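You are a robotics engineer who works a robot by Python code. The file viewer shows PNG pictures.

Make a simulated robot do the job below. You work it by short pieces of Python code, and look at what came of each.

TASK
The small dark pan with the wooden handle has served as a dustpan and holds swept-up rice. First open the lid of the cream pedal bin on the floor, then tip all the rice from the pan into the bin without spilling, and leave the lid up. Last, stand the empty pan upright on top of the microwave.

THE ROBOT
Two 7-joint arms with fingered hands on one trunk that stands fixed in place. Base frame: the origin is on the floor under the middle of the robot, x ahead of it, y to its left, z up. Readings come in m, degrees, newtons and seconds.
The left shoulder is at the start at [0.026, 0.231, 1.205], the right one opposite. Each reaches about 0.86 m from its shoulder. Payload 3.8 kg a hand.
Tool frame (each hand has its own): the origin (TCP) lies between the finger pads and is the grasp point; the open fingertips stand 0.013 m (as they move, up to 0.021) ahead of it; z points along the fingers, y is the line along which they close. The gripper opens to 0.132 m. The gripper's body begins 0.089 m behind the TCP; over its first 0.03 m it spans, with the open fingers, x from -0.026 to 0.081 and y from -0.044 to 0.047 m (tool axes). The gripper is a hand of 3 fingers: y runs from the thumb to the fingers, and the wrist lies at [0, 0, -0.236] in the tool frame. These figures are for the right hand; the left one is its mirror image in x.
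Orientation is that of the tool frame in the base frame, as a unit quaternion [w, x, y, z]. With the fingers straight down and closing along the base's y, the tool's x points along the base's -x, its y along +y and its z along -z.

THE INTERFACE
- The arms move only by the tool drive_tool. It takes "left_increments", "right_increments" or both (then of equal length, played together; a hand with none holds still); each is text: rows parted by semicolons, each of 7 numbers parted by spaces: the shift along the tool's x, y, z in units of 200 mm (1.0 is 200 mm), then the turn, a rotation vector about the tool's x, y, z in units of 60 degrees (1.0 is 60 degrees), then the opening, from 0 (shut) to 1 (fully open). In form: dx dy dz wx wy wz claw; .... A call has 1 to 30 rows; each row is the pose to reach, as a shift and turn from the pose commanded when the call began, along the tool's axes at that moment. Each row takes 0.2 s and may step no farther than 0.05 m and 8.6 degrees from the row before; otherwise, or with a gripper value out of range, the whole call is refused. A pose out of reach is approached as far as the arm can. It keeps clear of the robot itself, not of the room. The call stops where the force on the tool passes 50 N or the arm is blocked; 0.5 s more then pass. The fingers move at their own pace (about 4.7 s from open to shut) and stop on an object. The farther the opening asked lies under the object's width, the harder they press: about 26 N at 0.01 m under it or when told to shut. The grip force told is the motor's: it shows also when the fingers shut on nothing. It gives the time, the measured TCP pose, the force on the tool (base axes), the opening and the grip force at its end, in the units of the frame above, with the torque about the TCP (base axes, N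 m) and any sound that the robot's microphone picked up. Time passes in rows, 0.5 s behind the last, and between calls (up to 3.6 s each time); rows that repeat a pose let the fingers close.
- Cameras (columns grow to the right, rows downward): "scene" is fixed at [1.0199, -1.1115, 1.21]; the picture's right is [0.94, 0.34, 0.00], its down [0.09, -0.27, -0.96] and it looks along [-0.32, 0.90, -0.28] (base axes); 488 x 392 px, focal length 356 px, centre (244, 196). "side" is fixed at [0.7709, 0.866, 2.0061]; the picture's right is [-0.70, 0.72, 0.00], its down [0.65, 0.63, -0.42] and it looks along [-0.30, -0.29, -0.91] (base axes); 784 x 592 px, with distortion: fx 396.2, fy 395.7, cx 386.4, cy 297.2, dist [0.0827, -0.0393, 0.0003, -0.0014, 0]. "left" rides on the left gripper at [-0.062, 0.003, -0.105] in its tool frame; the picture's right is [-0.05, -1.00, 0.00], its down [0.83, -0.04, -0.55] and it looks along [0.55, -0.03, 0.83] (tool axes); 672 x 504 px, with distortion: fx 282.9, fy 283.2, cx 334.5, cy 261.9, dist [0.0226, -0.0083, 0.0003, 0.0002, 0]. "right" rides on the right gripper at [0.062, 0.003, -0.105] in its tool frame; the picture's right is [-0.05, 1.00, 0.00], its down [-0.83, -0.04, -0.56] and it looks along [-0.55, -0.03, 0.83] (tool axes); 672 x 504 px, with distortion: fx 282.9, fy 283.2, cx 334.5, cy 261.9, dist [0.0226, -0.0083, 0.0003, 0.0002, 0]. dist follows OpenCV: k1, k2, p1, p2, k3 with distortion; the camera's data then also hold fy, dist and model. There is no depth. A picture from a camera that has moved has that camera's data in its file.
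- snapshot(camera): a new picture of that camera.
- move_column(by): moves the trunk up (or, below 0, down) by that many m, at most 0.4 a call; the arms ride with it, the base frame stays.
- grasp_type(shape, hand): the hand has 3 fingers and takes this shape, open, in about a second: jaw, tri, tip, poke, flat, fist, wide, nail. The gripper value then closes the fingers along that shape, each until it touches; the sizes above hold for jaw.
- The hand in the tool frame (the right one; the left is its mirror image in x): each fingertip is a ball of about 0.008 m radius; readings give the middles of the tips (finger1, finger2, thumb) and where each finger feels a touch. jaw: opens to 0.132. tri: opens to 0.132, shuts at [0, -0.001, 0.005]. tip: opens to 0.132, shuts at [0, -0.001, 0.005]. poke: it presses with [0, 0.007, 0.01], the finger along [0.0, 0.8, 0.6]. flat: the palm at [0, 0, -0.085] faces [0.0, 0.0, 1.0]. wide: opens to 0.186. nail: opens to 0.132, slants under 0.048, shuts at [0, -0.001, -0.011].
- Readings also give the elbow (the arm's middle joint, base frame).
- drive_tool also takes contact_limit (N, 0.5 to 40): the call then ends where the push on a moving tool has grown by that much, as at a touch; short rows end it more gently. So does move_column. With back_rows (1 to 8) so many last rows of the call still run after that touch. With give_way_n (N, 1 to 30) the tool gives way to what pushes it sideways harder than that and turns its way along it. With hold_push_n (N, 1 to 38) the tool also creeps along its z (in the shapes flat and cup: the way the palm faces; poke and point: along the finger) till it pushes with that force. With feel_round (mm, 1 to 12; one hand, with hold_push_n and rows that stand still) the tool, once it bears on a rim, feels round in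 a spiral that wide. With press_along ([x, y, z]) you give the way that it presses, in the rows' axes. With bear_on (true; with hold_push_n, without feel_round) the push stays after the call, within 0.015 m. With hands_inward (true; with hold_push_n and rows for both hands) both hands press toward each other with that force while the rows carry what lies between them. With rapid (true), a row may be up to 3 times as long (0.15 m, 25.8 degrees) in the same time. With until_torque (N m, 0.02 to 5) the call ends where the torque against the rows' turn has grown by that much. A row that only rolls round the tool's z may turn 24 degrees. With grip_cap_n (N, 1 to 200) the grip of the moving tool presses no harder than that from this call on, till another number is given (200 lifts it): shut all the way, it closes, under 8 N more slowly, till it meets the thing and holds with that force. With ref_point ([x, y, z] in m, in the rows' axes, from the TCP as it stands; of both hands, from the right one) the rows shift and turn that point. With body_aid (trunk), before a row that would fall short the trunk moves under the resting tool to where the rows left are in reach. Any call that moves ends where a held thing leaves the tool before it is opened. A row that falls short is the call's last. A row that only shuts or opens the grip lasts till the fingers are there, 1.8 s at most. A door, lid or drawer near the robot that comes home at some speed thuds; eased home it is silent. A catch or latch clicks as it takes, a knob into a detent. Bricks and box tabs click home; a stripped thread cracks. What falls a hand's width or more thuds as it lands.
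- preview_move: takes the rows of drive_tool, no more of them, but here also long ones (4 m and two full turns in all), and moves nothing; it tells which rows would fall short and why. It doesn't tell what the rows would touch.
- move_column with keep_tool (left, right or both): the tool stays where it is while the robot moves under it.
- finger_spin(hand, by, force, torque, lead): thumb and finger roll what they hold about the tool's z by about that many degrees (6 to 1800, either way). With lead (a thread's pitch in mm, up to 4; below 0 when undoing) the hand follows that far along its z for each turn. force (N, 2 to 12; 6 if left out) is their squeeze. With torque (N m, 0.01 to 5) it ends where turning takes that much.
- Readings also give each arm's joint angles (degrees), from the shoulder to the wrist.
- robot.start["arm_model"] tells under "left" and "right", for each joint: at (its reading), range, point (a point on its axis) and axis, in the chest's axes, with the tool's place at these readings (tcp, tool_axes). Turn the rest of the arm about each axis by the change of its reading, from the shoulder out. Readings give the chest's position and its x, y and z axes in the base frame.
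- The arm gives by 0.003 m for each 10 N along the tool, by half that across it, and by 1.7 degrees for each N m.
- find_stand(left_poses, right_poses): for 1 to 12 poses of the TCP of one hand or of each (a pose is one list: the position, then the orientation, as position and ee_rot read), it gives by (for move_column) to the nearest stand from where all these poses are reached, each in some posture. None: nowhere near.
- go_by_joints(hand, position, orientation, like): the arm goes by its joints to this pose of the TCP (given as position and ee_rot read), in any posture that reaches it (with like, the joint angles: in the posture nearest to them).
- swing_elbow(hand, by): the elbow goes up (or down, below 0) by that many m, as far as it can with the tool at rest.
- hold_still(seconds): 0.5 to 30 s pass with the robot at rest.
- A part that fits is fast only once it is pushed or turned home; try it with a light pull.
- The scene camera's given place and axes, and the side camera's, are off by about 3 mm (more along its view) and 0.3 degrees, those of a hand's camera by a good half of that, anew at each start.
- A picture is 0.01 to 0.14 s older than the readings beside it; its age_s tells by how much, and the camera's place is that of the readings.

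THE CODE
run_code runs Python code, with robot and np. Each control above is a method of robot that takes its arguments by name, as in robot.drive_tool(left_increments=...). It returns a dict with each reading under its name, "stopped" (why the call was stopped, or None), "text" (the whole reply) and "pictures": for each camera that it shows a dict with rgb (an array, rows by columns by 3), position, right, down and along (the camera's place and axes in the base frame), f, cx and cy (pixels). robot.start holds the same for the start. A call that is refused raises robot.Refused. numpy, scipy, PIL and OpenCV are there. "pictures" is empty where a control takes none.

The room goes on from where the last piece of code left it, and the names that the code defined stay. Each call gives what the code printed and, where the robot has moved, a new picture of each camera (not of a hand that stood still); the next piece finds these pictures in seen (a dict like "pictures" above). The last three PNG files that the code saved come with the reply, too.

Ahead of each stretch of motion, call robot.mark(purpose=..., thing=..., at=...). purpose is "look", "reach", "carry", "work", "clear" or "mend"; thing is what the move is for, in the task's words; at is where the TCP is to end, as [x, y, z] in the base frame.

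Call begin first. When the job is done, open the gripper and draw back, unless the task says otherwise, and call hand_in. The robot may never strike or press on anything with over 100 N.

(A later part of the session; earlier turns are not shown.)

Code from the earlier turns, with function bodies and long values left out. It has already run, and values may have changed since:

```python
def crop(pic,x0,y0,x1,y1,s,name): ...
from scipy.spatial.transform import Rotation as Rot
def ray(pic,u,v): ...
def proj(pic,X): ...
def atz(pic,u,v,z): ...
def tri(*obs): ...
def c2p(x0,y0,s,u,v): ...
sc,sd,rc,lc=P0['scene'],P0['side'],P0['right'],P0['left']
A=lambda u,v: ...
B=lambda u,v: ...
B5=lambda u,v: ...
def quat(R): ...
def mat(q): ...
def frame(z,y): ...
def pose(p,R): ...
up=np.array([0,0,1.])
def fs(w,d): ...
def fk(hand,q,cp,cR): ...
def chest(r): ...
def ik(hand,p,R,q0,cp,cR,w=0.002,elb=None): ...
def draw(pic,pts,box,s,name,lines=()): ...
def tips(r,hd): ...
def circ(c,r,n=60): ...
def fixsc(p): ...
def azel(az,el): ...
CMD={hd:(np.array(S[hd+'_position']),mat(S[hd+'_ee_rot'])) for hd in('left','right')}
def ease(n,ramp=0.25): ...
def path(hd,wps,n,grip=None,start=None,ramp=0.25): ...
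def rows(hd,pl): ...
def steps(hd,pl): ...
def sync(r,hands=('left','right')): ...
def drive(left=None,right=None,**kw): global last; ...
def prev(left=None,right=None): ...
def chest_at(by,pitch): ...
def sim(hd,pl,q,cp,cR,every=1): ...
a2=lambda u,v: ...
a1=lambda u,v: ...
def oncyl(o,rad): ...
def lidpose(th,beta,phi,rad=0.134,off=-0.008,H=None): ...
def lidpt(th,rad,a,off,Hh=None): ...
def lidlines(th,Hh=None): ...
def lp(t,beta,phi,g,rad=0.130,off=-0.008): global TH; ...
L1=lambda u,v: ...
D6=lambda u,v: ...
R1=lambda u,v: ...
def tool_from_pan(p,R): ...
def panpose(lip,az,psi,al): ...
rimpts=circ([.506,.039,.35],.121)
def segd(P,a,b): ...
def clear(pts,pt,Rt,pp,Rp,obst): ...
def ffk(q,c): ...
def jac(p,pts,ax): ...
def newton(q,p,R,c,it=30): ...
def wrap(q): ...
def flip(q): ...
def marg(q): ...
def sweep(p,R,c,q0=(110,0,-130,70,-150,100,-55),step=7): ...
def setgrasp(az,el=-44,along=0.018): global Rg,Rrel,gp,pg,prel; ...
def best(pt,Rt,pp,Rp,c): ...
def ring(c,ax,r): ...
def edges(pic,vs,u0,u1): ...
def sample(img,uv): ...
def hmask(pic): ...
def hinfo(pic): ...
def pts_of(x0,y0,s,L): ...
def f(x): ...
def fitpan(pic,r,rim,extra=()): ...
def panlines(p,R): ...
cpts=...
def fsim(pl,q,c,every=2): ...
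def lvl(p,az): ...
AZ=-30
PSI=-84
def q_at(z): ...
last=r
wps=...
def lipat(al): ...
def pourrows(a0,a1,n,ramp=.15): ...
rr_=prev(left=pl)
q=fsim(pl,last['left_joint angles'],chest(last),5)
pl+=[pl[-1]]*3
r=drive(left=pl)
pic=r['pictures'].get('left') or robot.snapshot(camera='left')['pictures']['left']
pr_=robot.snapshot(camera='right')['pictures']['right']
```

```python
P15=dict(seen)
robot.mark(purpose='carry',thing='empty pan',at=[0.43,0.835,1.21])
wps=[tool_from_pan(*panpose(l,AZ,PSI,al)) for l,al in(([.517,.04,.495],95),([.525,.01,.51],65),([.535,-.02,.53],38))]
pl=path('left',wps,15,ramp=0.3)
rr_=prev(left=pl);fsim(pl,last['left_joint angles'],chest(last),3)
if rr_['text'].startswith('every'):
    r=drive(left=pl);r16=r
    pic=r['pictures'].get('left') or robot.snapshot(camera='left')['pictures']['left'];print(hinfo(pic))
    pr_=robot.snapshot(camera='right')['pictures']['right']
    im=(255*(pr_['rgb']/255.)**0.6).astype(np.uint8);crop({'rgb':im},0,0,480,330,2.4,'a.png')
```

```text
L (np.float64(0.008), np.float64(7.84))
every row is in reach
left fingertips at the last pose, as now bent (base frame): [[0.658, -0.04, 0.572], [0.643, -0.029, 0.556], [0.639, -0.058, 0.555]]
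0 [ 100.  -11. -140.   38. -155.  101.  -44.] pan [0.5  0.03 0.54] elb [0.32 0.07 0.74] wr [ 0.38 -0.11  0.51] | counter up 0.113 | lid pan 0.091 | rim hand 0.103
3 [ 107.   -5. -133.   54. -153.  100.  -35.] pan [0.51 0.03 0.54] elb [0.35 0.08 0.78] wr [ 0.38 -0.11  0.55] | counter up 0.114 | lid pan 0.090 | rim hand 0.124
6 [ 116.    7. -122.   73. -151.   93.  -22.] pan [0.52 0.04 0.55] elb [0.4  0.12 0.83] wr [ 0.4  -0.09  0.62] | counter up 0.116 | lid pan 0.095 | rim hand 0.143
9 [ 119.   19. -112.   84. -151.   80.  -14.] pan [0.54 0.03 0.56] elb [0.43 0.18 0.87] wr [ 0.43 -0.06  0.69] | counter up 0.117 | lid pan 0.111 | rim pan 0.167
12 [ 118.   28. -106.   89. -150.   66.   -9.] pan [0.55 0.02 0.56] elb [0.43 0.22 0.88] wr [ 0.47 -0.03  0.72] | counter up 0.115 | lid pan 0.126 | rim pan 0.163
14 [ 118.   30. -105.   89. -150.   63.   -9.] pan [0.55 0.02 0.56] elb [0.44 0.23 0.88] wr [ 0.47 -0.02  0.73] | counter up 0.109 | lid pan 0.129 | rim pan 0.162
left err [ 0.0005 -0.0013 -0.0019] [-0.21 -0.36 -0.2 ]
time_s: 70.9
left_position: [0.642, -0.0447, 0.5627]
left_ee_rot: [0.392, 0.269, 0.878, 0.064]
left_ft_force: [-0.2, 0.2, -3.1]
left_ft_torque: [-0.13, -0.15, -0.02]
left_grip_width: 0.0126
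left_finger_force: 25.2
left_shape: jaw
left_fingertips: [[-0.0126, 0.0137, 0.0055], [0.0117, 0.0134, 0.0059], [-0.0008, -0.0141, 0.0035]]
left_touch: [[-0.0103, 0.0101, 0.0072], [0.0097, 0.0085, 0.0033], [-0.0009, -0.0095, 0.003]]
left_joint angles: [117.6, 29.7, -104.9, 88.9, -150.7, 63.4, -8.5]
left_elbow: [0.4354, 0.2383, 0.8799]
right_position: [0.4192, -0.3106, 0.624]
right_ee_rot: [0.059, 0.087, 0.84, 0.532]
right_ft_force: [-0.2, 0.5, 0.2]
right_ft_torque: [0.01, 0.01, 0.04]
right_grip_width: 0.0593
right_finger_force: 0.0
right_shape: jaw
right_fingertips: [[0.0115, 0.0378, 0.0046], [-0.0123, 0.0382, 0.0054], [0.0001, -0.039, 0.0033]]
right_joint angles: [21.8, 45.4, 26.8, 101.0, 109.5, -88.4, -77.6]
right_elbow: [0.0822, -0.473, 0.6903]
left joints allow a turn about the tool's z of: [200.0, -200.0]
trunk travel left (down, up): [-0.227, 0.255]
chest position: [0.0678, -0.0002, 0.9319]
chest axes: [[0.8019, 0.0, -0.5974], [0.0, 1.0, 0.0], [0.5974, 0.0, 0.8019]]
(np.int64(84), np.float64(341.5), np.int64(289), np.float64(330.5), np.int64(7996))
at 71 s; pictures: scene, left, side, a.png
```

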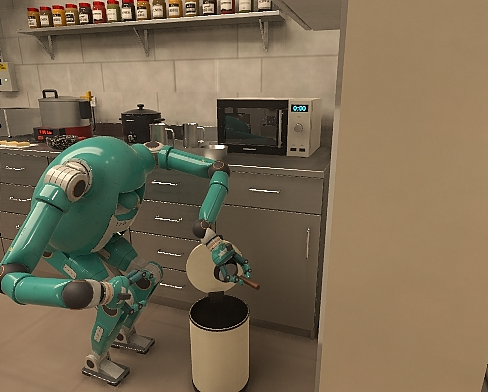

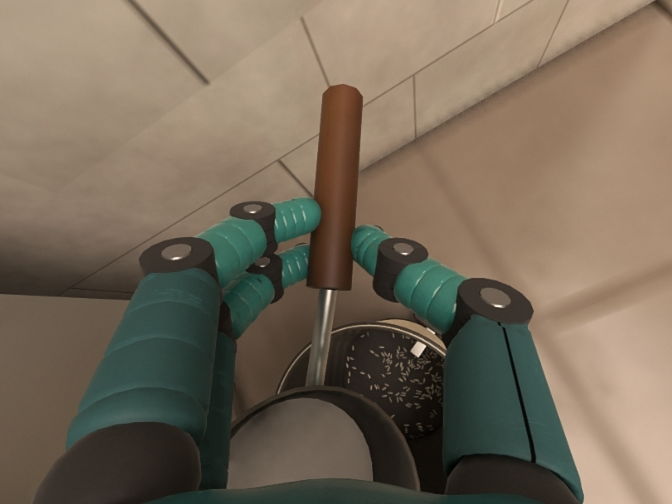

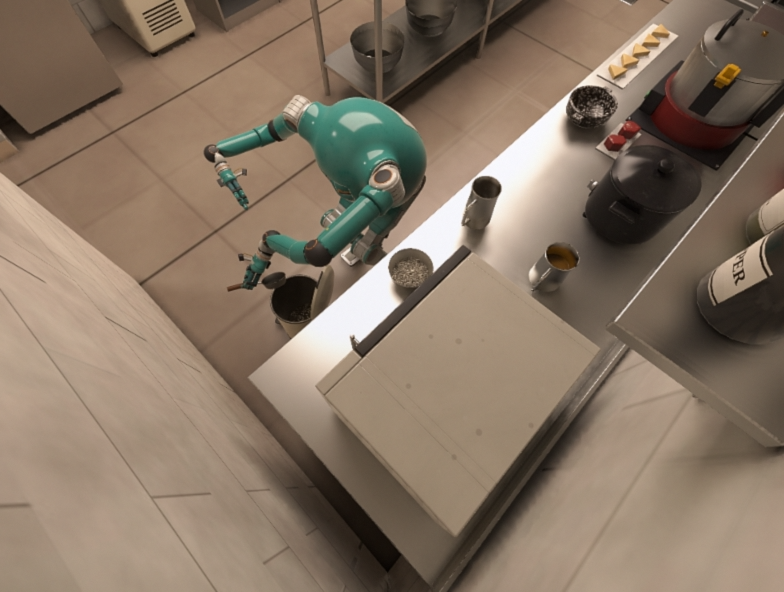

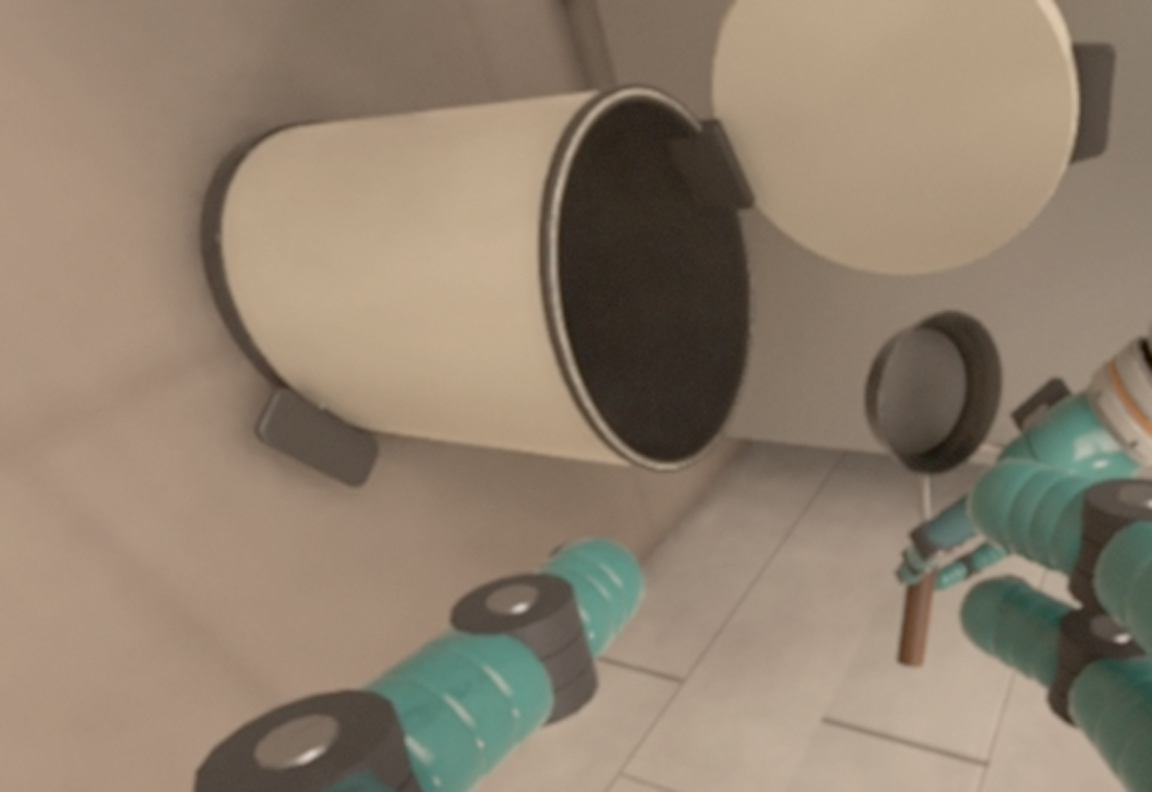

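```python
P16=dict(seen)
pl=path('left',[lvl([.585,-.05,.74],-20)],11,ramp=0.35)
rr_=prev(left=pl);fsim(pl,last['left_joint angles'],chest(last),3)
if rr_['text'].startswith('every'):
    r=drive(left=pl)
    if not r['stopped']:
        r=robot.move_column(by=0.24);last=r;sync(r);print(r['text']);r17=r
```

```text
L (np.float64(0.0278), np.float64(5.48))
every row is in reach
left fingertips at the last pose, as now bent (base frame): [[0.702, -0.076, 0.752], [0.685, -0.078, 0.736], [0.684, -0.101, 0.755]]
0 [ 118.   30. -104.   89. -150.   63.   -9.] pan [0.55 0.01 0.56] elb [0.44 0.23 0.88] wr [ 0.47 -0.02  0.73] | counter up 0.108 | lid pan 0.131 | rim pan 0.165
3 [ 121.   35.  -99.   92. -144.   59.   -8.] pan [ 0.56 -0.    0.61] elb [0.44 0.26 0.91] wr [ 0.49 -0.01  0.79] | counter up 0.089 | lid pan 0.154 | rim pan 0.205
6 [ 124.   41.  -90.   92. -133.   53.   -7.] pan [ 0.57 -0.03  0.69] elb [0.44 0.28 0.94] wr [0.52 0.   0.86] | counter up 0.075 | lid pan 0.195 | rim pan 0.275
9 [ 126.   43.  -85.   90. -126.   49.   -7.] pan [ 0.58 -0.05  0.74] elb [0.43 0.29 0.95] wr [0.54 0.01 0.91] | counter up 0.075 | lid pan 0.231 | rim pan 0.325
10 [ 126.   43.  -85.   90. -125.   49.   -7.] pan [ 0.58 -0.05  0.74] elb [0.43 0.29 0.95] wr [0.54 0.01 0.91] | counter up 0.075 | lid pan 0.234 | rim pan 0.328
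left err [ 0.0009 -0.002  -0.0014] [ 0.18 -0.01  0.02]
time_s: 73.4
left_position: [0.687, -0.0879, 0.7523]
left_ee_rot: [0.35, 0.068, 0.912, -0.204]
left_ft_force: [-0.6, 0.1, -1.4]
left_ft_torque: [-0.08, -0.14, 0.0]
left_grip_width: 0.0127
left_finger_force: 25.8
left_shape: jaw
left_fingertips: [[-0.0126, 0.0137, 0.0055], [0.0124, 0.0133, 0.0064], [-0.0008, -0.0141, 0.0035]]
left_touch: [[-0.0095, 0.01, 0.0066], [0.0101, 0.0098, 0.0043], [-0.0001, -0.0086, 0.0028]]
left_joint angles: [124.8, 42.5, -84.2, 89.8, -125.8, 49.1, -6.7]
left_elbow: [0.4343, 0.288, 0.9486]
right_position: [0.4192, -0.3106, 0.6239]
right_ee_rot: [0.059, 0.087, 0.84, 0.532]
right_ft_force: [-0.1, 0.3, -0.7]
right_ft_torque: [-0.01, 0.02, 0.0]
right_grip_width: 0.0593
right_finger_force: 0.1
right_shape: jaw
right_fingertips: [[0.0115, 0.0378, 0.0046], [-0.0123, 0.0382, 0.0054], [0.0001, -0.039, 0.0033]]
right_joint angles: [21.8, 45.3, 26.6, 100.7, 109.4, -88.4, -77.9]
right_elbow: [0.0823, -0.4727, 0.6915]
left joints allow a turn about the tool's z of: [240.0, -230.0]
trunk travel left (down, up): [-0.227, 0.255]
chest position: [0.0681, -0.0013, 0.9343]
chest axes: [[0.8029, 0.0001, -0.5961], [0.0, 1.0, 0.0001], [0.5961, -0.0001, 0.8029]]
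time_s: 76.9
left_position: [0.6875, -0.0867, 0.9903]
left_ee_rot: [0.351, 0.069, 0.911, -0.205]
left_ft_force: [-0.5, -0.1, -2.7]
left_ft_torque: [-0.04, -0.17, -0.01]
left_grip_width: 0.0127
left_finger_force: 26.0
left_shape: jaw
left_fingertips: [[-0.0126, 0.0137, 0.0055], [0.0114, 0.013, 0.0068], [-0.0008, -0.0141, 0.0035]]
left_touch: [[-0.0103, 0.0086, 0.0073], [0.0103, 0.0094, 0.0026], [0.0005, -0.009, 0.0028]]
left_joint angles: [93.6, 26.6, -71.2, 66.5, -119.6, 46.2, -29.8]
left_elbow: [0.3602, 0.2527, 1.1573]
right_position: [0.4205, -0.3119, 0.8628]
right_ee_rot: [0.056, 0.089, 0.84, 0.533]
right_ft_force: [0.3, 0.7, 1.0]
right_ft_torque: [0.01, -0.05, 0.06]
right_grip_width: 0.0593
right_finger_force: 0.0
right_shape: jaw
right_fingertips: [[0.0115, 0.0378, 0.0046], [-0.0123, 0.0382, 0.0054], [0.0001, -0.039, 0.0033]]
right_joint angles: [16.1, 40.7, 15.2, 86.3, 102.8, -92.4, -78.9]
right_elbow: [0.0866, -0.4528, 0.9287]
trunk travel left (down, up): [-0.467, 0.015]
chest position: [-0.0043, 0.0008, 1.1718]
chest axes: [[0.981, 0.0, -0.1941], [0.0, 1.0, 0.0], [0.1941, 0.0, 0.981]]
at 77 s; pictures: scene, right, left, side
```

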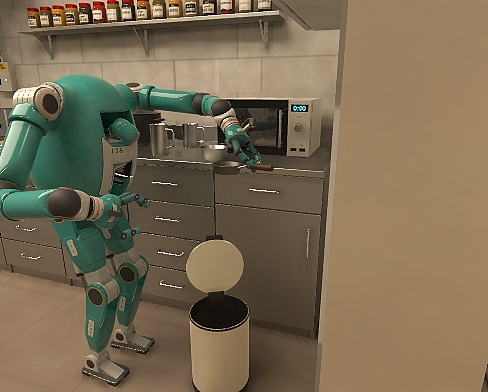

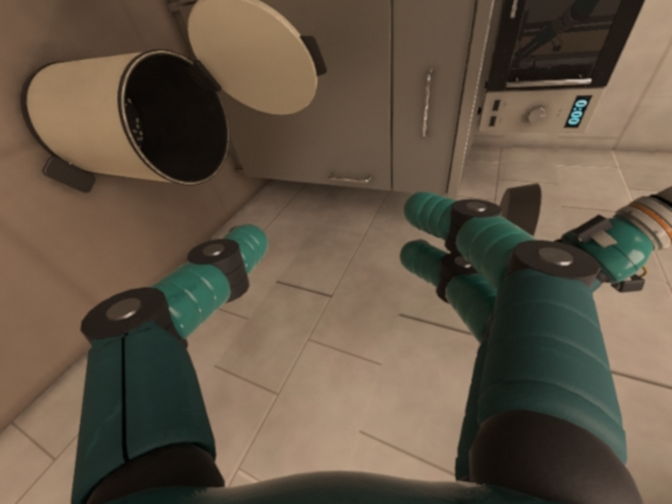

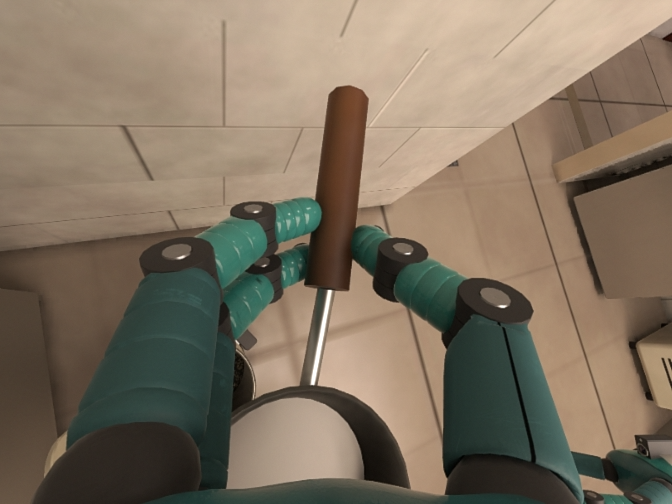

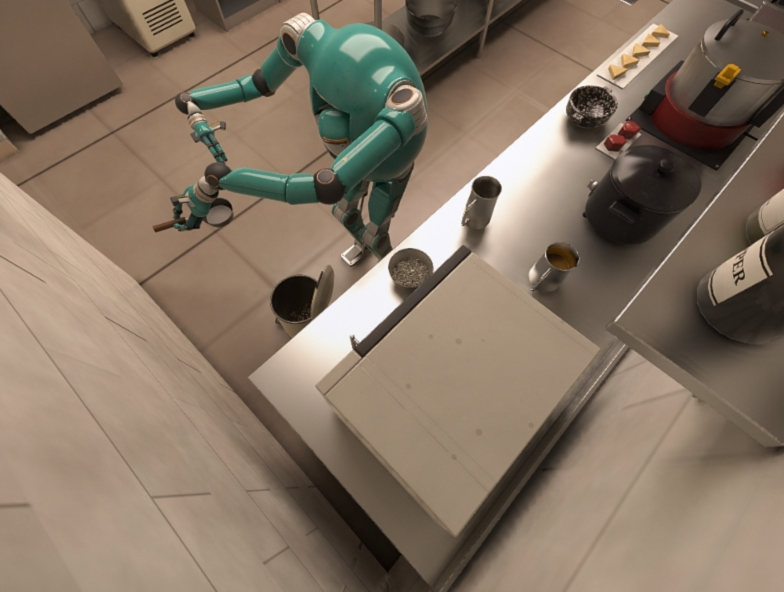

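```python
P17=dict(seen);print(hinfo(P17['left']))
crop(P17['left'],200,360,460,504,4,'a.png')
mw=np.array([[x,y,1.168] for x in np.arange(.256,.75,.02) for y in np.arange(.63,1.02,.02)]+[[x,.63,z] for x in np.arange(.256,.75,.02) for z in np.arange(.9,1.17,.03)]+[[.604,.593,z] for z in np.arange(.93,1.13,.02)])
shelf=np.array([[x,.925,1.6] for x in np.arange(-.3,.52,.02)])
cp0=cpts.copy();cpts=np.vstack([cp0,mw,shelf,circ([.03,.5,1.06],.05,12)])
wps=[lvl([.575,.15,1.14],5),lvl([.53,.40,1.25],33),lvl([.45,.62,1.262],56),lvl([.39,.735,1.228],68)]
pl=path('left',wps,27,ramp=0.25)
prev(left=pl+[lvl([.39,.735,1.19],68)+(0,)]);fsim(pl,last['left_joint angles'],chest(last),2)
```

```text
(np.int64(86), np.float64(347.0), np.int64(289), np.float64(330.0), np.int64(7658))
L (np.float64(0.053), np.float64(4.44))
every row is in reach
left fingertips at the last pose, as now bent (base frame): [[0.418, 0.851, 1.206], [0.419, 0.833, 1.189], [0.442, 0.832, 1.208]]
0 [  94.   27.  -71.   67. -119.   46.  -30.] pan [ 0.59 -0.05  0.98] elb [0.36 0.25 1.16] wr [0.54 0.02 1.15] | counter up 0.192 | lid pan 0.384 | rim pan 0.567
2 [  94.   31.  -70.   71. -120.   49.  -26.] pan [ 0.58 -0.03  1.  ] elb [0.36 0.27 1.17] wr [0.54 0.03 1.17] | counter up 0.192 | lid pan 0.390 | rim pan 0.587
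4 [  96.   38.  -69.   78. -120.   55.  -22.] pan [0.58 0.01 1.04] elb [0.35 0.31 1.19] wr [0.53 0.07 1.21] | counter up 0.189 | lid pan 0.405 | rim pan 0.626
6 [  98.   48.  -67.   85. -118.   61.  -18.] pan [0.58 0.07 1.09] elb [0.34 0.36 1.22] wr [0.52 0.12 1.26] | counter up 0.184 | lid pan 0.433 | rim pan 0.677
8 [ 100.   58.  -64.   88. -114.   67.  -17.] pan [0.58 0.15 1.14] elb [0.31 0.4  1.25] wr [0.51 0.19 1.31] | counter up 0.178 | lid pan 0.469 | rim pan 0.726
10 [ 101.   67.  -63.   88. -111.   72.  -18.] pan [0.57 0.22 1.18] elb [0.28 0.44 1.27] wr [0.5  0.25 1.35] | counter up 0.161 | lid pan 0.511 | rim pan 0.774
12 [ 103.   76.  -61.   87. -109.   76.  -20.] pan [0.55 0.3  1.22] elb [0.24 0.47 1.28] wr [0.48 0.32 1.4 ] | counter up 0.142 | lid pan 0.559 | rim pan 0.823
14 [ 104.   83.  -61.   84. -108.   79.  -23.] pan [0.53 0.38 1.25] elb [0.21 0.49 1.29] wr [0.46 0.39 1.42] | counter up 0.134 | lid pan 0.601 | rim pan 0.864
16 [ 102.   90.  -61.   80. -108.   79.  -26.] pan [0.51 0.47 1.26] elb [0.17 0.51 1.29] wr [0.43 0.46 1.43] | counter hdl 0.089 | lid up 0.624 | rim up 0.867
18 [ 101.   97.  -61.   74. -108.   78.  -29.] pan [0.48 0.55 1.26] elb [0.14 0.53 1.29] wr [0.4  0.53 1.43] | counter pan 0.063 | lid up 0.623 | rim up 0.866
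20 [ 100.  101.  -62.   65. -109.   77.  -34.] pan [0.45 0.63 1.26] elb [0.12 0.53 1.29] wr [0.37 0.6  1.43] | counter pan 0.032 | lid up 0.623 | rim up 0.866
22 [  97.  103.  -64.   59. -108.   73.  -37.] pan [0.42 0.69 1.25] elb [0.11 0.54 1.29] wr [0.35 0.65 1.42] | counter pan 0.017 | lid up 0.622 | rim up 0.865
24 [  95.  105.  -65.   55. -106.   70.  -38.] pan [0.4  0.72 1.23] elb [0.1  0.54 1.29] wr [0.33 0.68 1.41] | counter pan 0.003 | lid up 0.622 | rim up 0.865
26 [  94.  105.  -66.   54. -106.   69.  -39.] pan [0.39 0.74 1.23] elb [0.1  0.54 1.28] wr [0.32 0.69 1.4 ] | counter pan -0.001 | lid up 0.621 | rim up 0.864
at 77 s; pictures: scene, side, a.png
```

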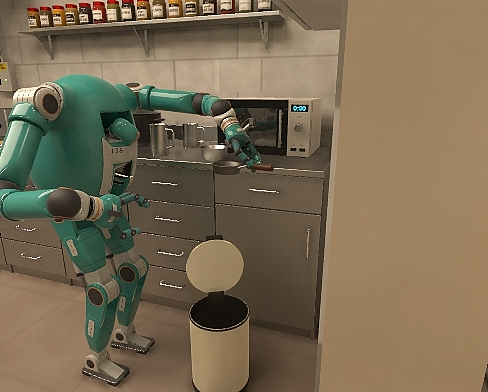

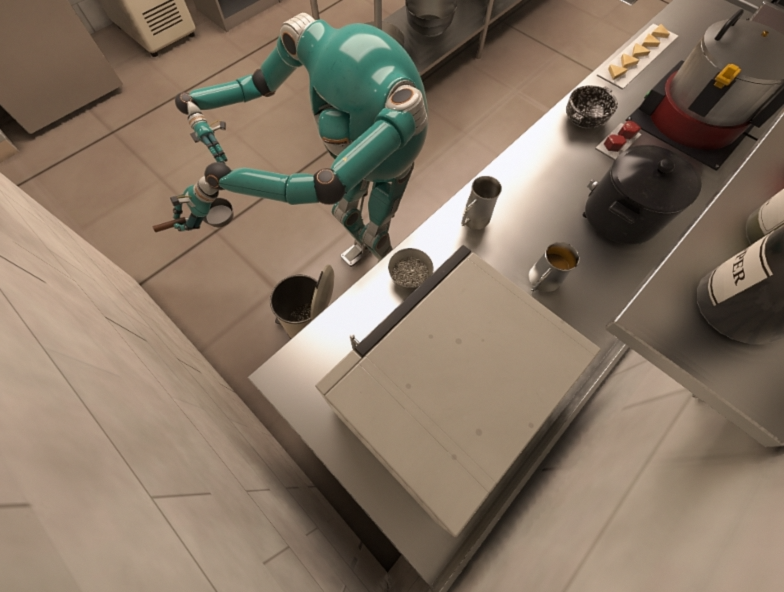

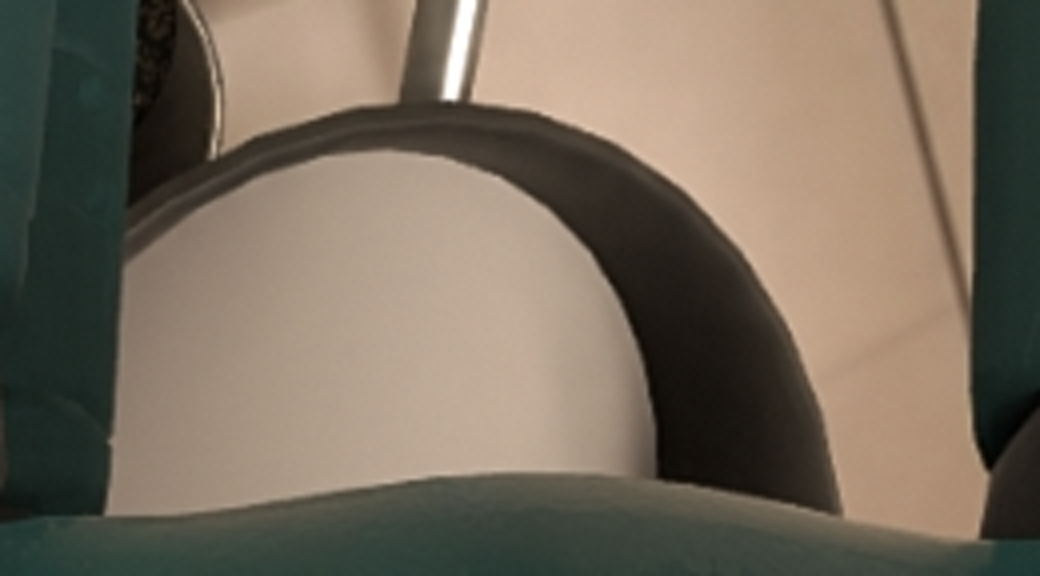

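```python
rim17=pts_of(200,360,4,[(440,100),(530,111),(620,148),(730,238),(805,370),(842,510),(320,114),(215,160)])
pp,Rp,prel,Rrel=fitpan(P17['left'],r17,rim17)
wps=[lvl([.575,.15,1.14],5),lvl([.53,.40,1.245],33),lvl([.45,.62,1.255],56),lvl([.39,.735,1.222],68)]
pl=path('left',wps,30,ramp=0.25)
rr_=prev(left=pl)
if rr_['text'].startswith('every'):
    robot.mark(purpose='carry',thing='empty pan',at=lvl([.39,.735,1.194],68)[0].round(3).tolist())
    r=drive(left=pl);r18=r
    pic=r['pictures'].get('left') or robot.snapshot(camera='left')['pictures']['left'];print(hinfo(pic))
    ps=fixsc(robot.snapshot(camera='scene')['pictures']['scene'])
    top=np.array([[.256,.63,1.168],[.74,.63,1.168],[.742,1.012,1.168]])
    draw(ps,[],(205,60,285,115),12,'a.png',panlines(np.array([.39,.735,1.222]),Rot.from_euler('z',68,degrees=True).as_matrix())+[top])
```

```text
turn in hand (roll,pitch,yaw) [-3.  -4.3 -2.9] shift [-0.0008  0.0016  0.0007] rms 0.0002 centre [ 0.5856 -0.0496  0.9807] normal [0.0374 0.02   0.9991]
L (np.float64(0.0476), np.float64(4.0))
every row is in reach
left fingertips at the last pose, as now bent (base frame): [[0.419, 0.851, 1.238], [0.42, 0.834, 1.22], [0.443, 0.833, 1.239]]
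left err [-0.0001  0.0007  0.0014] [-0.02  0.11  0.09]
time_s: 83.5
left_position: [0.4302, 0.8361, 1.236]
left_ee_rot: [0.398, -0.577, 0.703, 0.117]
left_ft_force: [-0.1, 0.7, -1.9]
left_ft_torque: [0.16, -0.07, 0.02]
left_grip_width: 0.0126
left_finger_force: 26.1
left_shape: jaw
left_fingertips: [[-0.0121, 0.0131, 0.0049], [0.012, 0.0122, 0.0047], [-0.0005, -0.016, 0.004]]
left_touch: [[-0.0092, 0.0096, 0.0076], [0.0095, 0.0084, 0.0027], [0.0002, -0.0099, 0.004]]
left_joint angles: [88.9, 105.6, -62.6, 55.8, -107.7, 67.7, -37.0]
left_elbow: [0.0916, 0.5417, 1.2804]
right_position: [0.4188, -0.3101, 0.8647]
right_ee_rot: [0.057, 0.089, 0.84, 0.532]
right_ft_force: [0.3, -1.4, -0.8]
right_ft_torque: [-0.02, -0.02, -0.04]
right_grip_width: 0.0593
right_finger_force: 0.0
right_shape: jaw
right_fingertips: [[0.0115, 0.0378, 0.0046], [-0.0123, 0.0382, 0.0054], [0.0001, -0.039, 0.0033]]
right_joint angles: [16.1, 40.6, 15.1, 86.1, 102.7, -92.4, -79.1]
right_elbow: [0.0838, -0.4531, 0.9296]
left joints allow a turn about the tool's z of: [130.0, -210.0]
trunk travel left (down, up): [-0.467, 0.015]
chest position: [-0.0054, 0.0001, 1.1706]
chest axes: [[0.9821, 0.0, -0.1883], [0.0, 1.0, -0.0002], [0.1883, 0.0002, 0.9821]]
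(np.int64(87), np.float64(341.0), np.int64(288), np.float64(333.5), np.int64(7642))
at 84 s; pictures: scene, left, side, a.png
```

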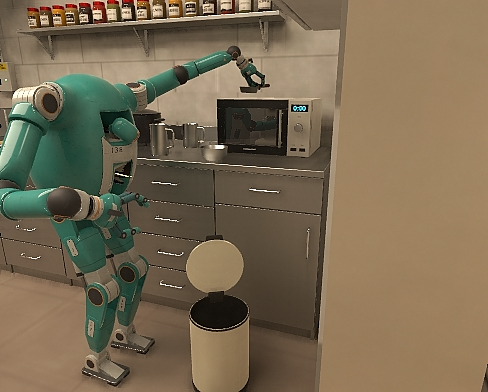

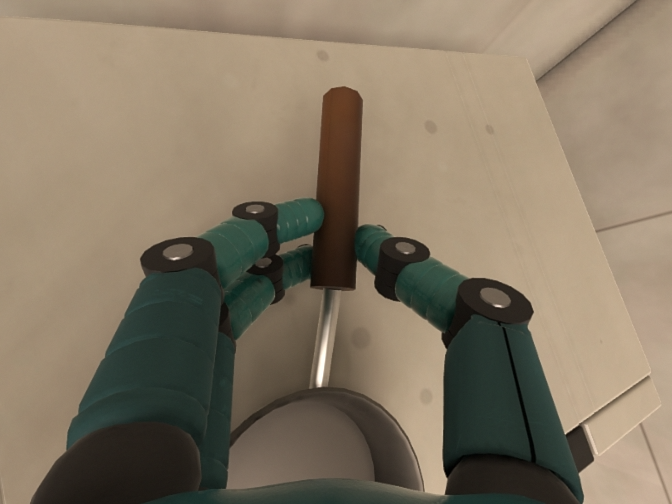

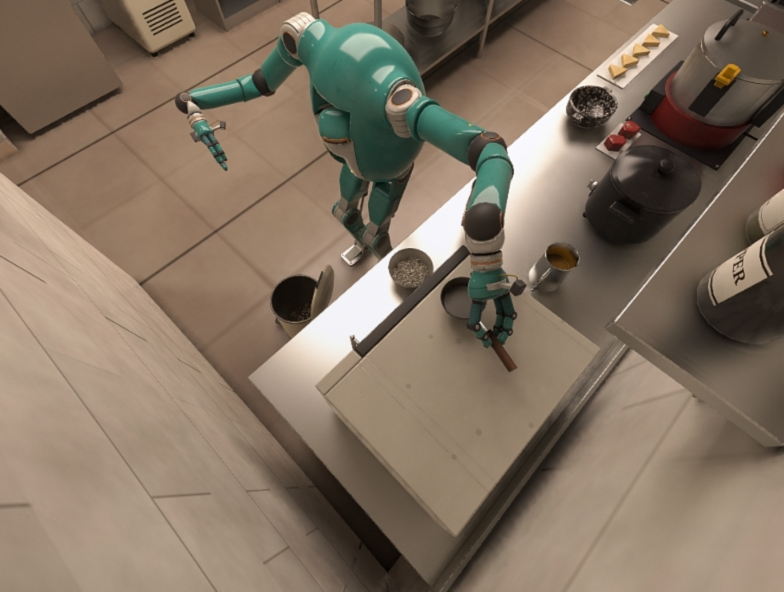

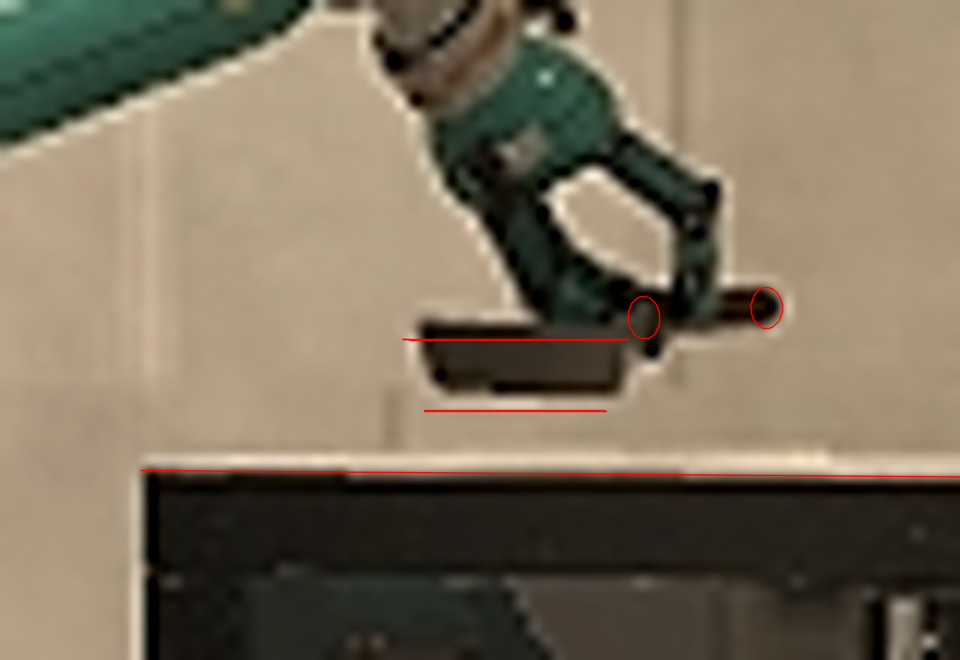

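```python
P18=dict(seen)
for a,b in(((431,127),(597,509)),((490,129),(538,568)),((322,56),(723,492)),((426,397),(481,279))):
    print(tri((P18['left'],*a),(sd,*B(*b))))
p,R=CMD['left']
pl=path('left',[(p-[0,0,.034],R)],10,ramp=0.4)
r=drive(left=pl,contact_limit=3.5);r19=r
pic=r['pictures'].get('left') or robot.snapshot(camera='left')['pictures']['left'];print(hinfo(pic))
ps=fixsc(robot.snapshot(camera='scene')['pictures']['scene']);draw(ps,[],(205,60,285,115),12,'a.png')
```

```text
(array([0.578 , 0.9339, 1.1693]), [0.0004, 0.0004])
(array([0.6468, 0.9277, 1.1704]), [0.0003, 0.0003])
(array([0.4937, 0.9999, 1.1681]), [0.0003, 0.0003])
(array([0.4938, 0.7326, 1.1694]), [0.0004, 0.0004])
left err [-0.0001  0.      0.0015] [-0.12  0.09 -0.02]
time_s: 85.8
left_position: [0.4302, 0.8354, 1.2021]
left_ee_rot: [0.398, -0.577, 0.704, 0.116]
left_ft_force: [0.1, 0.8, -1.0]
left_ft_torque: [0.07, -0.04, 0.0]
left_grip_width: 0.0127
left_finger_force: 26.3
left_shape: jaw
left_fingertips: [[-0.0121, 0.0131, 0.0049], [0.0118, 0.0108, 0.0039], [-0.0005, -0.016, 0.004]]
left_touch: [[-0.0091, 0.0089, 0.007], [0.0091, 0.0086, 0.0026], [0.0001, -0.0102, 0.0042]]
left_joint angles: [83.3, 108.4, -65.7, 61.0, -104.1, 62.0, -32.1]
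left_elbow: [0.0756, 0.5434, 1.2831]
right_position: [0.4188, -0.3102, 0.8647]
right_ee_rot: [0.057, 0.089, 0.84, 0.532]
right_ft_force: [0.1, -0.6, -0.2]
right_ft_torque: [0.01, 0.03, 0.01]
right_grip_width: 0.0593
right_finger_force: 0.0
right_shape: jaw
right_fingertips: [[0.0115, 0.0378, 0.0046], [-0.0123, 0.0382, 0.0054], [0.0001, -0.039, 0.0033]]
right_joint angles: [16.1, 40.6, 15.1, 86.0, 102.7, -92.4, -79.1]
right_elbow: [0.0838, -0.4531, 0.9296]
left joints allow a turn about the tool's z of: [140.0, -200.0]
trunk travel left (down, up): [-0.467, 0.015]
chest position: [-0.0055, 0.0001, 1.1707]
chest axes: [[0.9821, 0.0, -0.1881], [0.0, 1.0, -0.0002], [0.1881, 0.0002, 0.9821]]
(np.int64(94), np.float64(337.5), np.int64(286), np.float64(334.5), np.int64(7161))
at 86 s; pictures: scene, left, side, a.png
```

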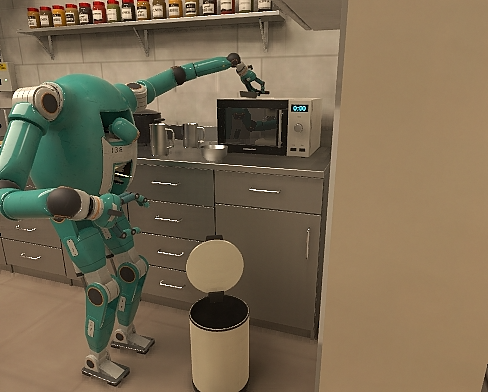

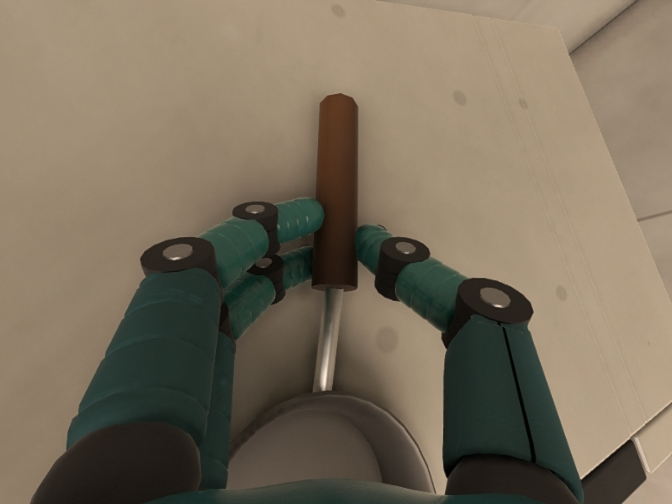

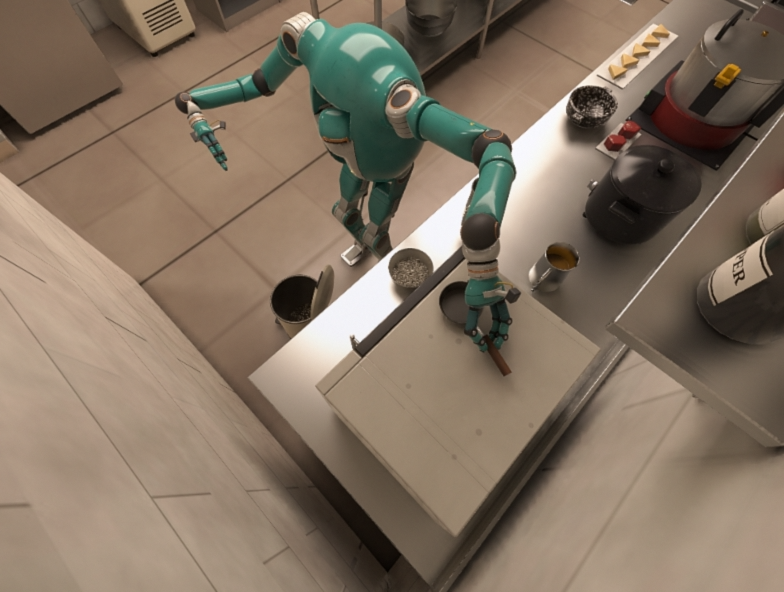

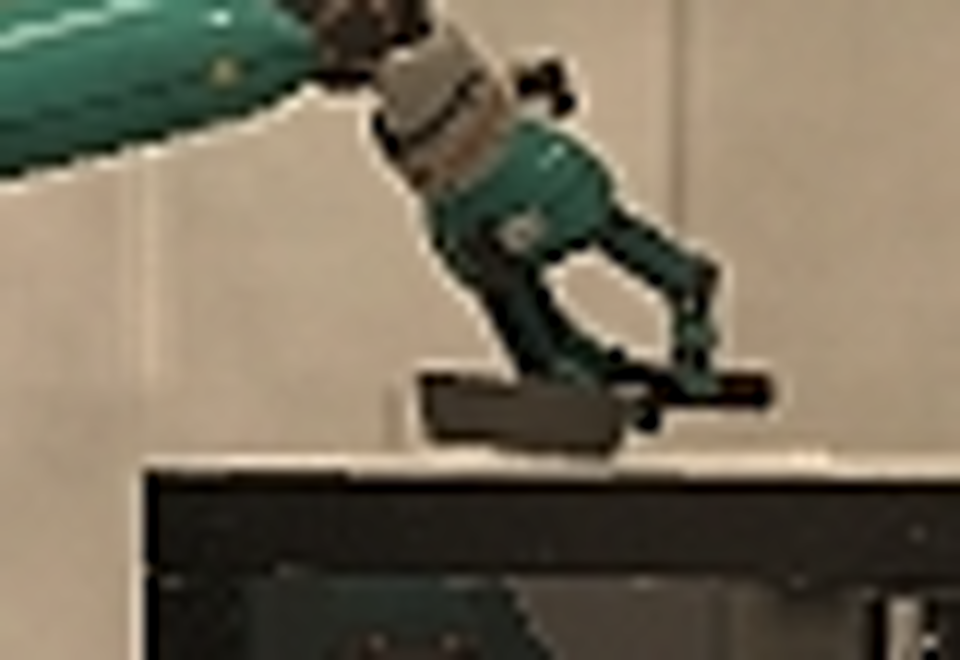

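```python
P19=dict(seen)
im=(255*(P19['left']['rgb']/255.)**0.7).astype(np.uint8);crop({'rgb':im},200,360,460,504,4,'a.png');crop(P19['side'],425,265,525,385,8,'b.png')
```

```text
at 86 s; pictures: a.png, b.png
```

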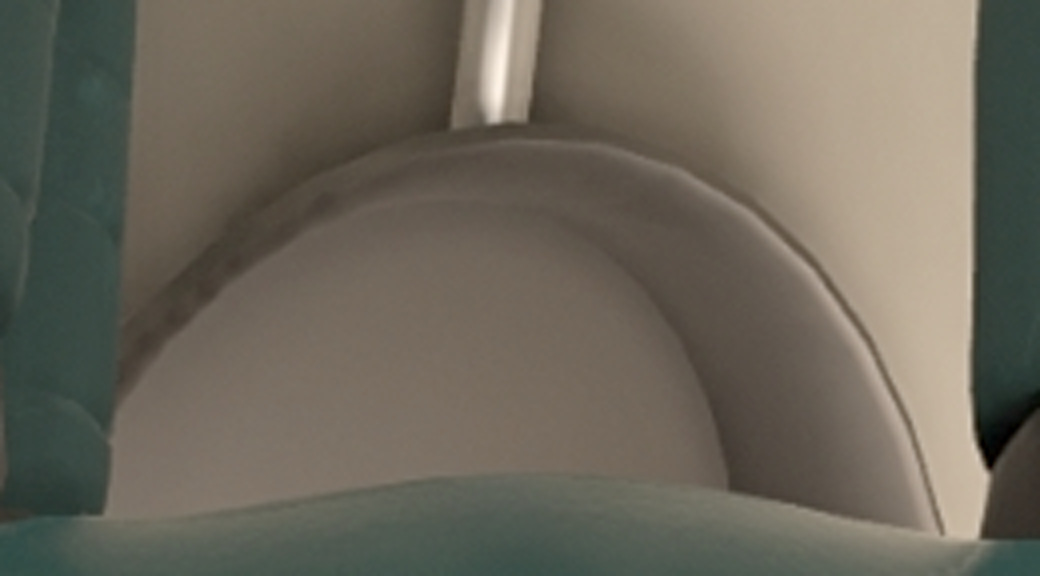

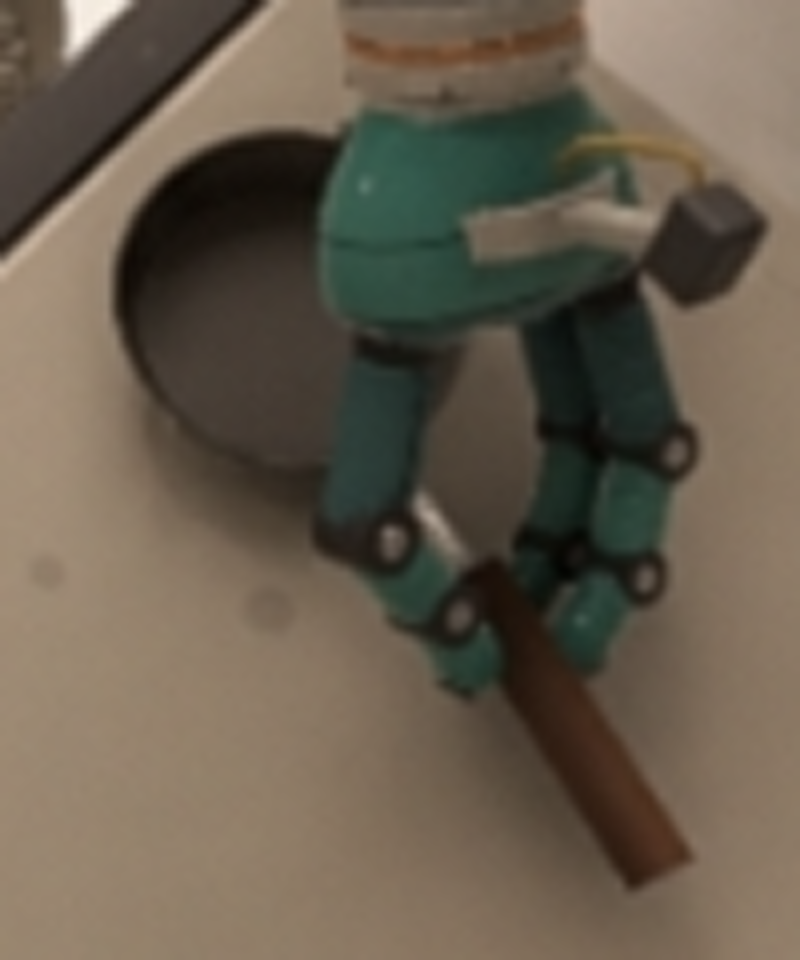

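```python
rim19=pts_of(200,360,4,[(505,122),(600,135),(700,172),(820,268),(905,405),(945,535),(350,163),(235,225),(150,305)])
pp,Rp,prel,Rrel=fitpan(P19['left'],r19,rim19)
u=Rp[:,2];ax=np.cross(u,up);ang=np.arcsin(np.linalg.norm(ax));ax/=np.linalg.norm(ax);print('tilt',np.degrees(ang))
low=np.array([u[0],u[1],0]);low/=np.linalg.norm(low)
piv=pp-0.028*u+0.04*low;piv[2]=1.169
p,R=CMD['left'];Q=Rot.from_rotvec(ax*ang).as_matrix();p2=piv+Q@(p-piv);R2=Q@R;print(piv,p2)
p2[2]=1.169+0.0387-0.0015
if np.degrees(ang)<9:
    pl=path('left',[(p2,R2)],4,ramp=0.5)
    r=drive(left=pl)
    robot.mark(purpose='clear',thing='empty pan',at=[0.45,0.50,1.31])
    r=drive(left=[(p2,R2,0.30),(p2,R2,0.30)]);r20=r
    ps=fixsc(robot.snapshot(camera='scene')['pictures']['scene']);draw(ps,[],(205,60,285,115),12,'a.png')
```

```text
turn in hand (roll,pitch,yaw) [-3.6  0.   0.4] shift [-0.0003 -0.0002  0.0001] rms 0.0002 centre [0.3972 0.733  1.1972] normal [0.0169 0.0744 0.9971]
tilt 4.374482532229361
[0.4056 0.7699 1.169 ] [0.4297 0.8328 1.2058]
left err [-0.0014  0.0002  0.0025] [-0.35 -0.1   0.02]
time_s: 87.0
left_position: [0.4283, 0.833, 1.2087]
left_ee_rot: [0.425, -0.564, 0.695, 0.135]
left_ft_force: [-0.4, -0.6, -1.6]
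left_ft_torque: [0.07, -0.06, 0.0]
left_grip_width: 0.0127
left_finger_force: 26.1
left_shape: jaw
left_fingertips: [[-0.0121, 0.0131, 0.0049], [0.012, 0.0117, 0.004], [-0.0005, -0.016, 0.004]]
left_touch: [[-0.0096, 0.0093, 0.0081], [0.0087, 0.0077, 0.002], [-0.0001, -0.0106, 0.0039]]
left_joint angles: [81.8, 110.9, -66.4, 66.7, -107.9, 59.0, -27.1]
left_elbow: [0.0636, 0.5441, 1.2833]
right_position: [0.4187, -0.3102, 0.8646]
right_ee_rot: [0.057, 0.089, 0.839, 0.533]
right_ft_force: [0.2, 0.0, -0.2]
right_ft_torque: [0.0, 0.01, -0.03]
right_grip_width: 0.0593
right_finger_force: 0.0
right_shape: jaw
right_fingertips: [[0.0115, 0.0378, 0.0046], [-0.0123, 0.0382, 0.0054], [0.0001, -0.039, 0.0033]]
right_joint angles: [16.1, 40.6, 15.1, 86.1, 102.7, -92.4, -79.1]
right_elbow: [0.0838, -0.4531, 0.9296]
left joints allow a turn about the tool's z of: [140.0, -190.0]
trunk travel left (down, up): [-0.467, 0.015]
chest position: [-0.0055, 0.0, 1.1706]
chest axes: [[0.9821, 0.0, -0.1882], [0.0, 1.0, -0.0001], [0.1882, 0.0001, 0.9821]]
left err [-0.0015  0.0001  0.0026] [-0.08 -0.04  0.03]
time_s: 88.3
left_position: [0.4282, 0.8329, 1.2088]
left_ee_rot: [0.426, -0.563, 0.695, 0.137]
left_ft_force: [-0.5, -0.8, -0.3]
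left_mean force: [0.03, -0.14, -0.35]
left_ft_torque: [0.02, 0.0, 0.02]
left_grip_width: 0.0401
left_finger_force: 0.0
left_shape: jaw
left_fingertips: [[-0.0126, 0.0265, 0.0047], [0.0119, 0.0275, 0.0043], [0.0005, -0.0295, 0.004]]
left_joint angles: [81.6, 111.0, -66.5, 67.1, -108.2, 58.7, -26.7]
left_elbow: [0.0638, 0.5443, 1.2834]
right_position: [0.4187, -0.3103, 0.8646]
right_ee_rot: [0.057, 0.089, 0.839, 0.533]
right_ft_force: [0.1, 0.1, -0.6]
right_mean force: [0.2, -0.14, -0.15]
right_ft_torque: [-0.02, -0.03, 0.02]
right_grip_width: 0.0593
right_finger_force: 0.1
right_shape: jaw
right_fingertips: [[0.0115, 0.0378, 0.0046], [-0.0123, 0.0382, 0.0054], [0.0001, -0.039, 0.0033]]
right_joint angles: [16.1, 40.6, 15.1, 86.1, 102.7, -92.4, -79.1]
right_elbow: [0.0838, -0.4531, 0.9296]
left joints allow a turn about the tool's z of: [140.0, -190.0]
trunk travel left (down, up): [-0.467, 0.015]
chest position: [-0.0056, -0.0001, 1.1706]
chest axes: [[0.9822, 0.0, -0.1881], [0.0, 1.0, 0.0], [0.1881, 0.0, 0.9822]]
at 88 s; pictures: scene, left, side, a.png
```

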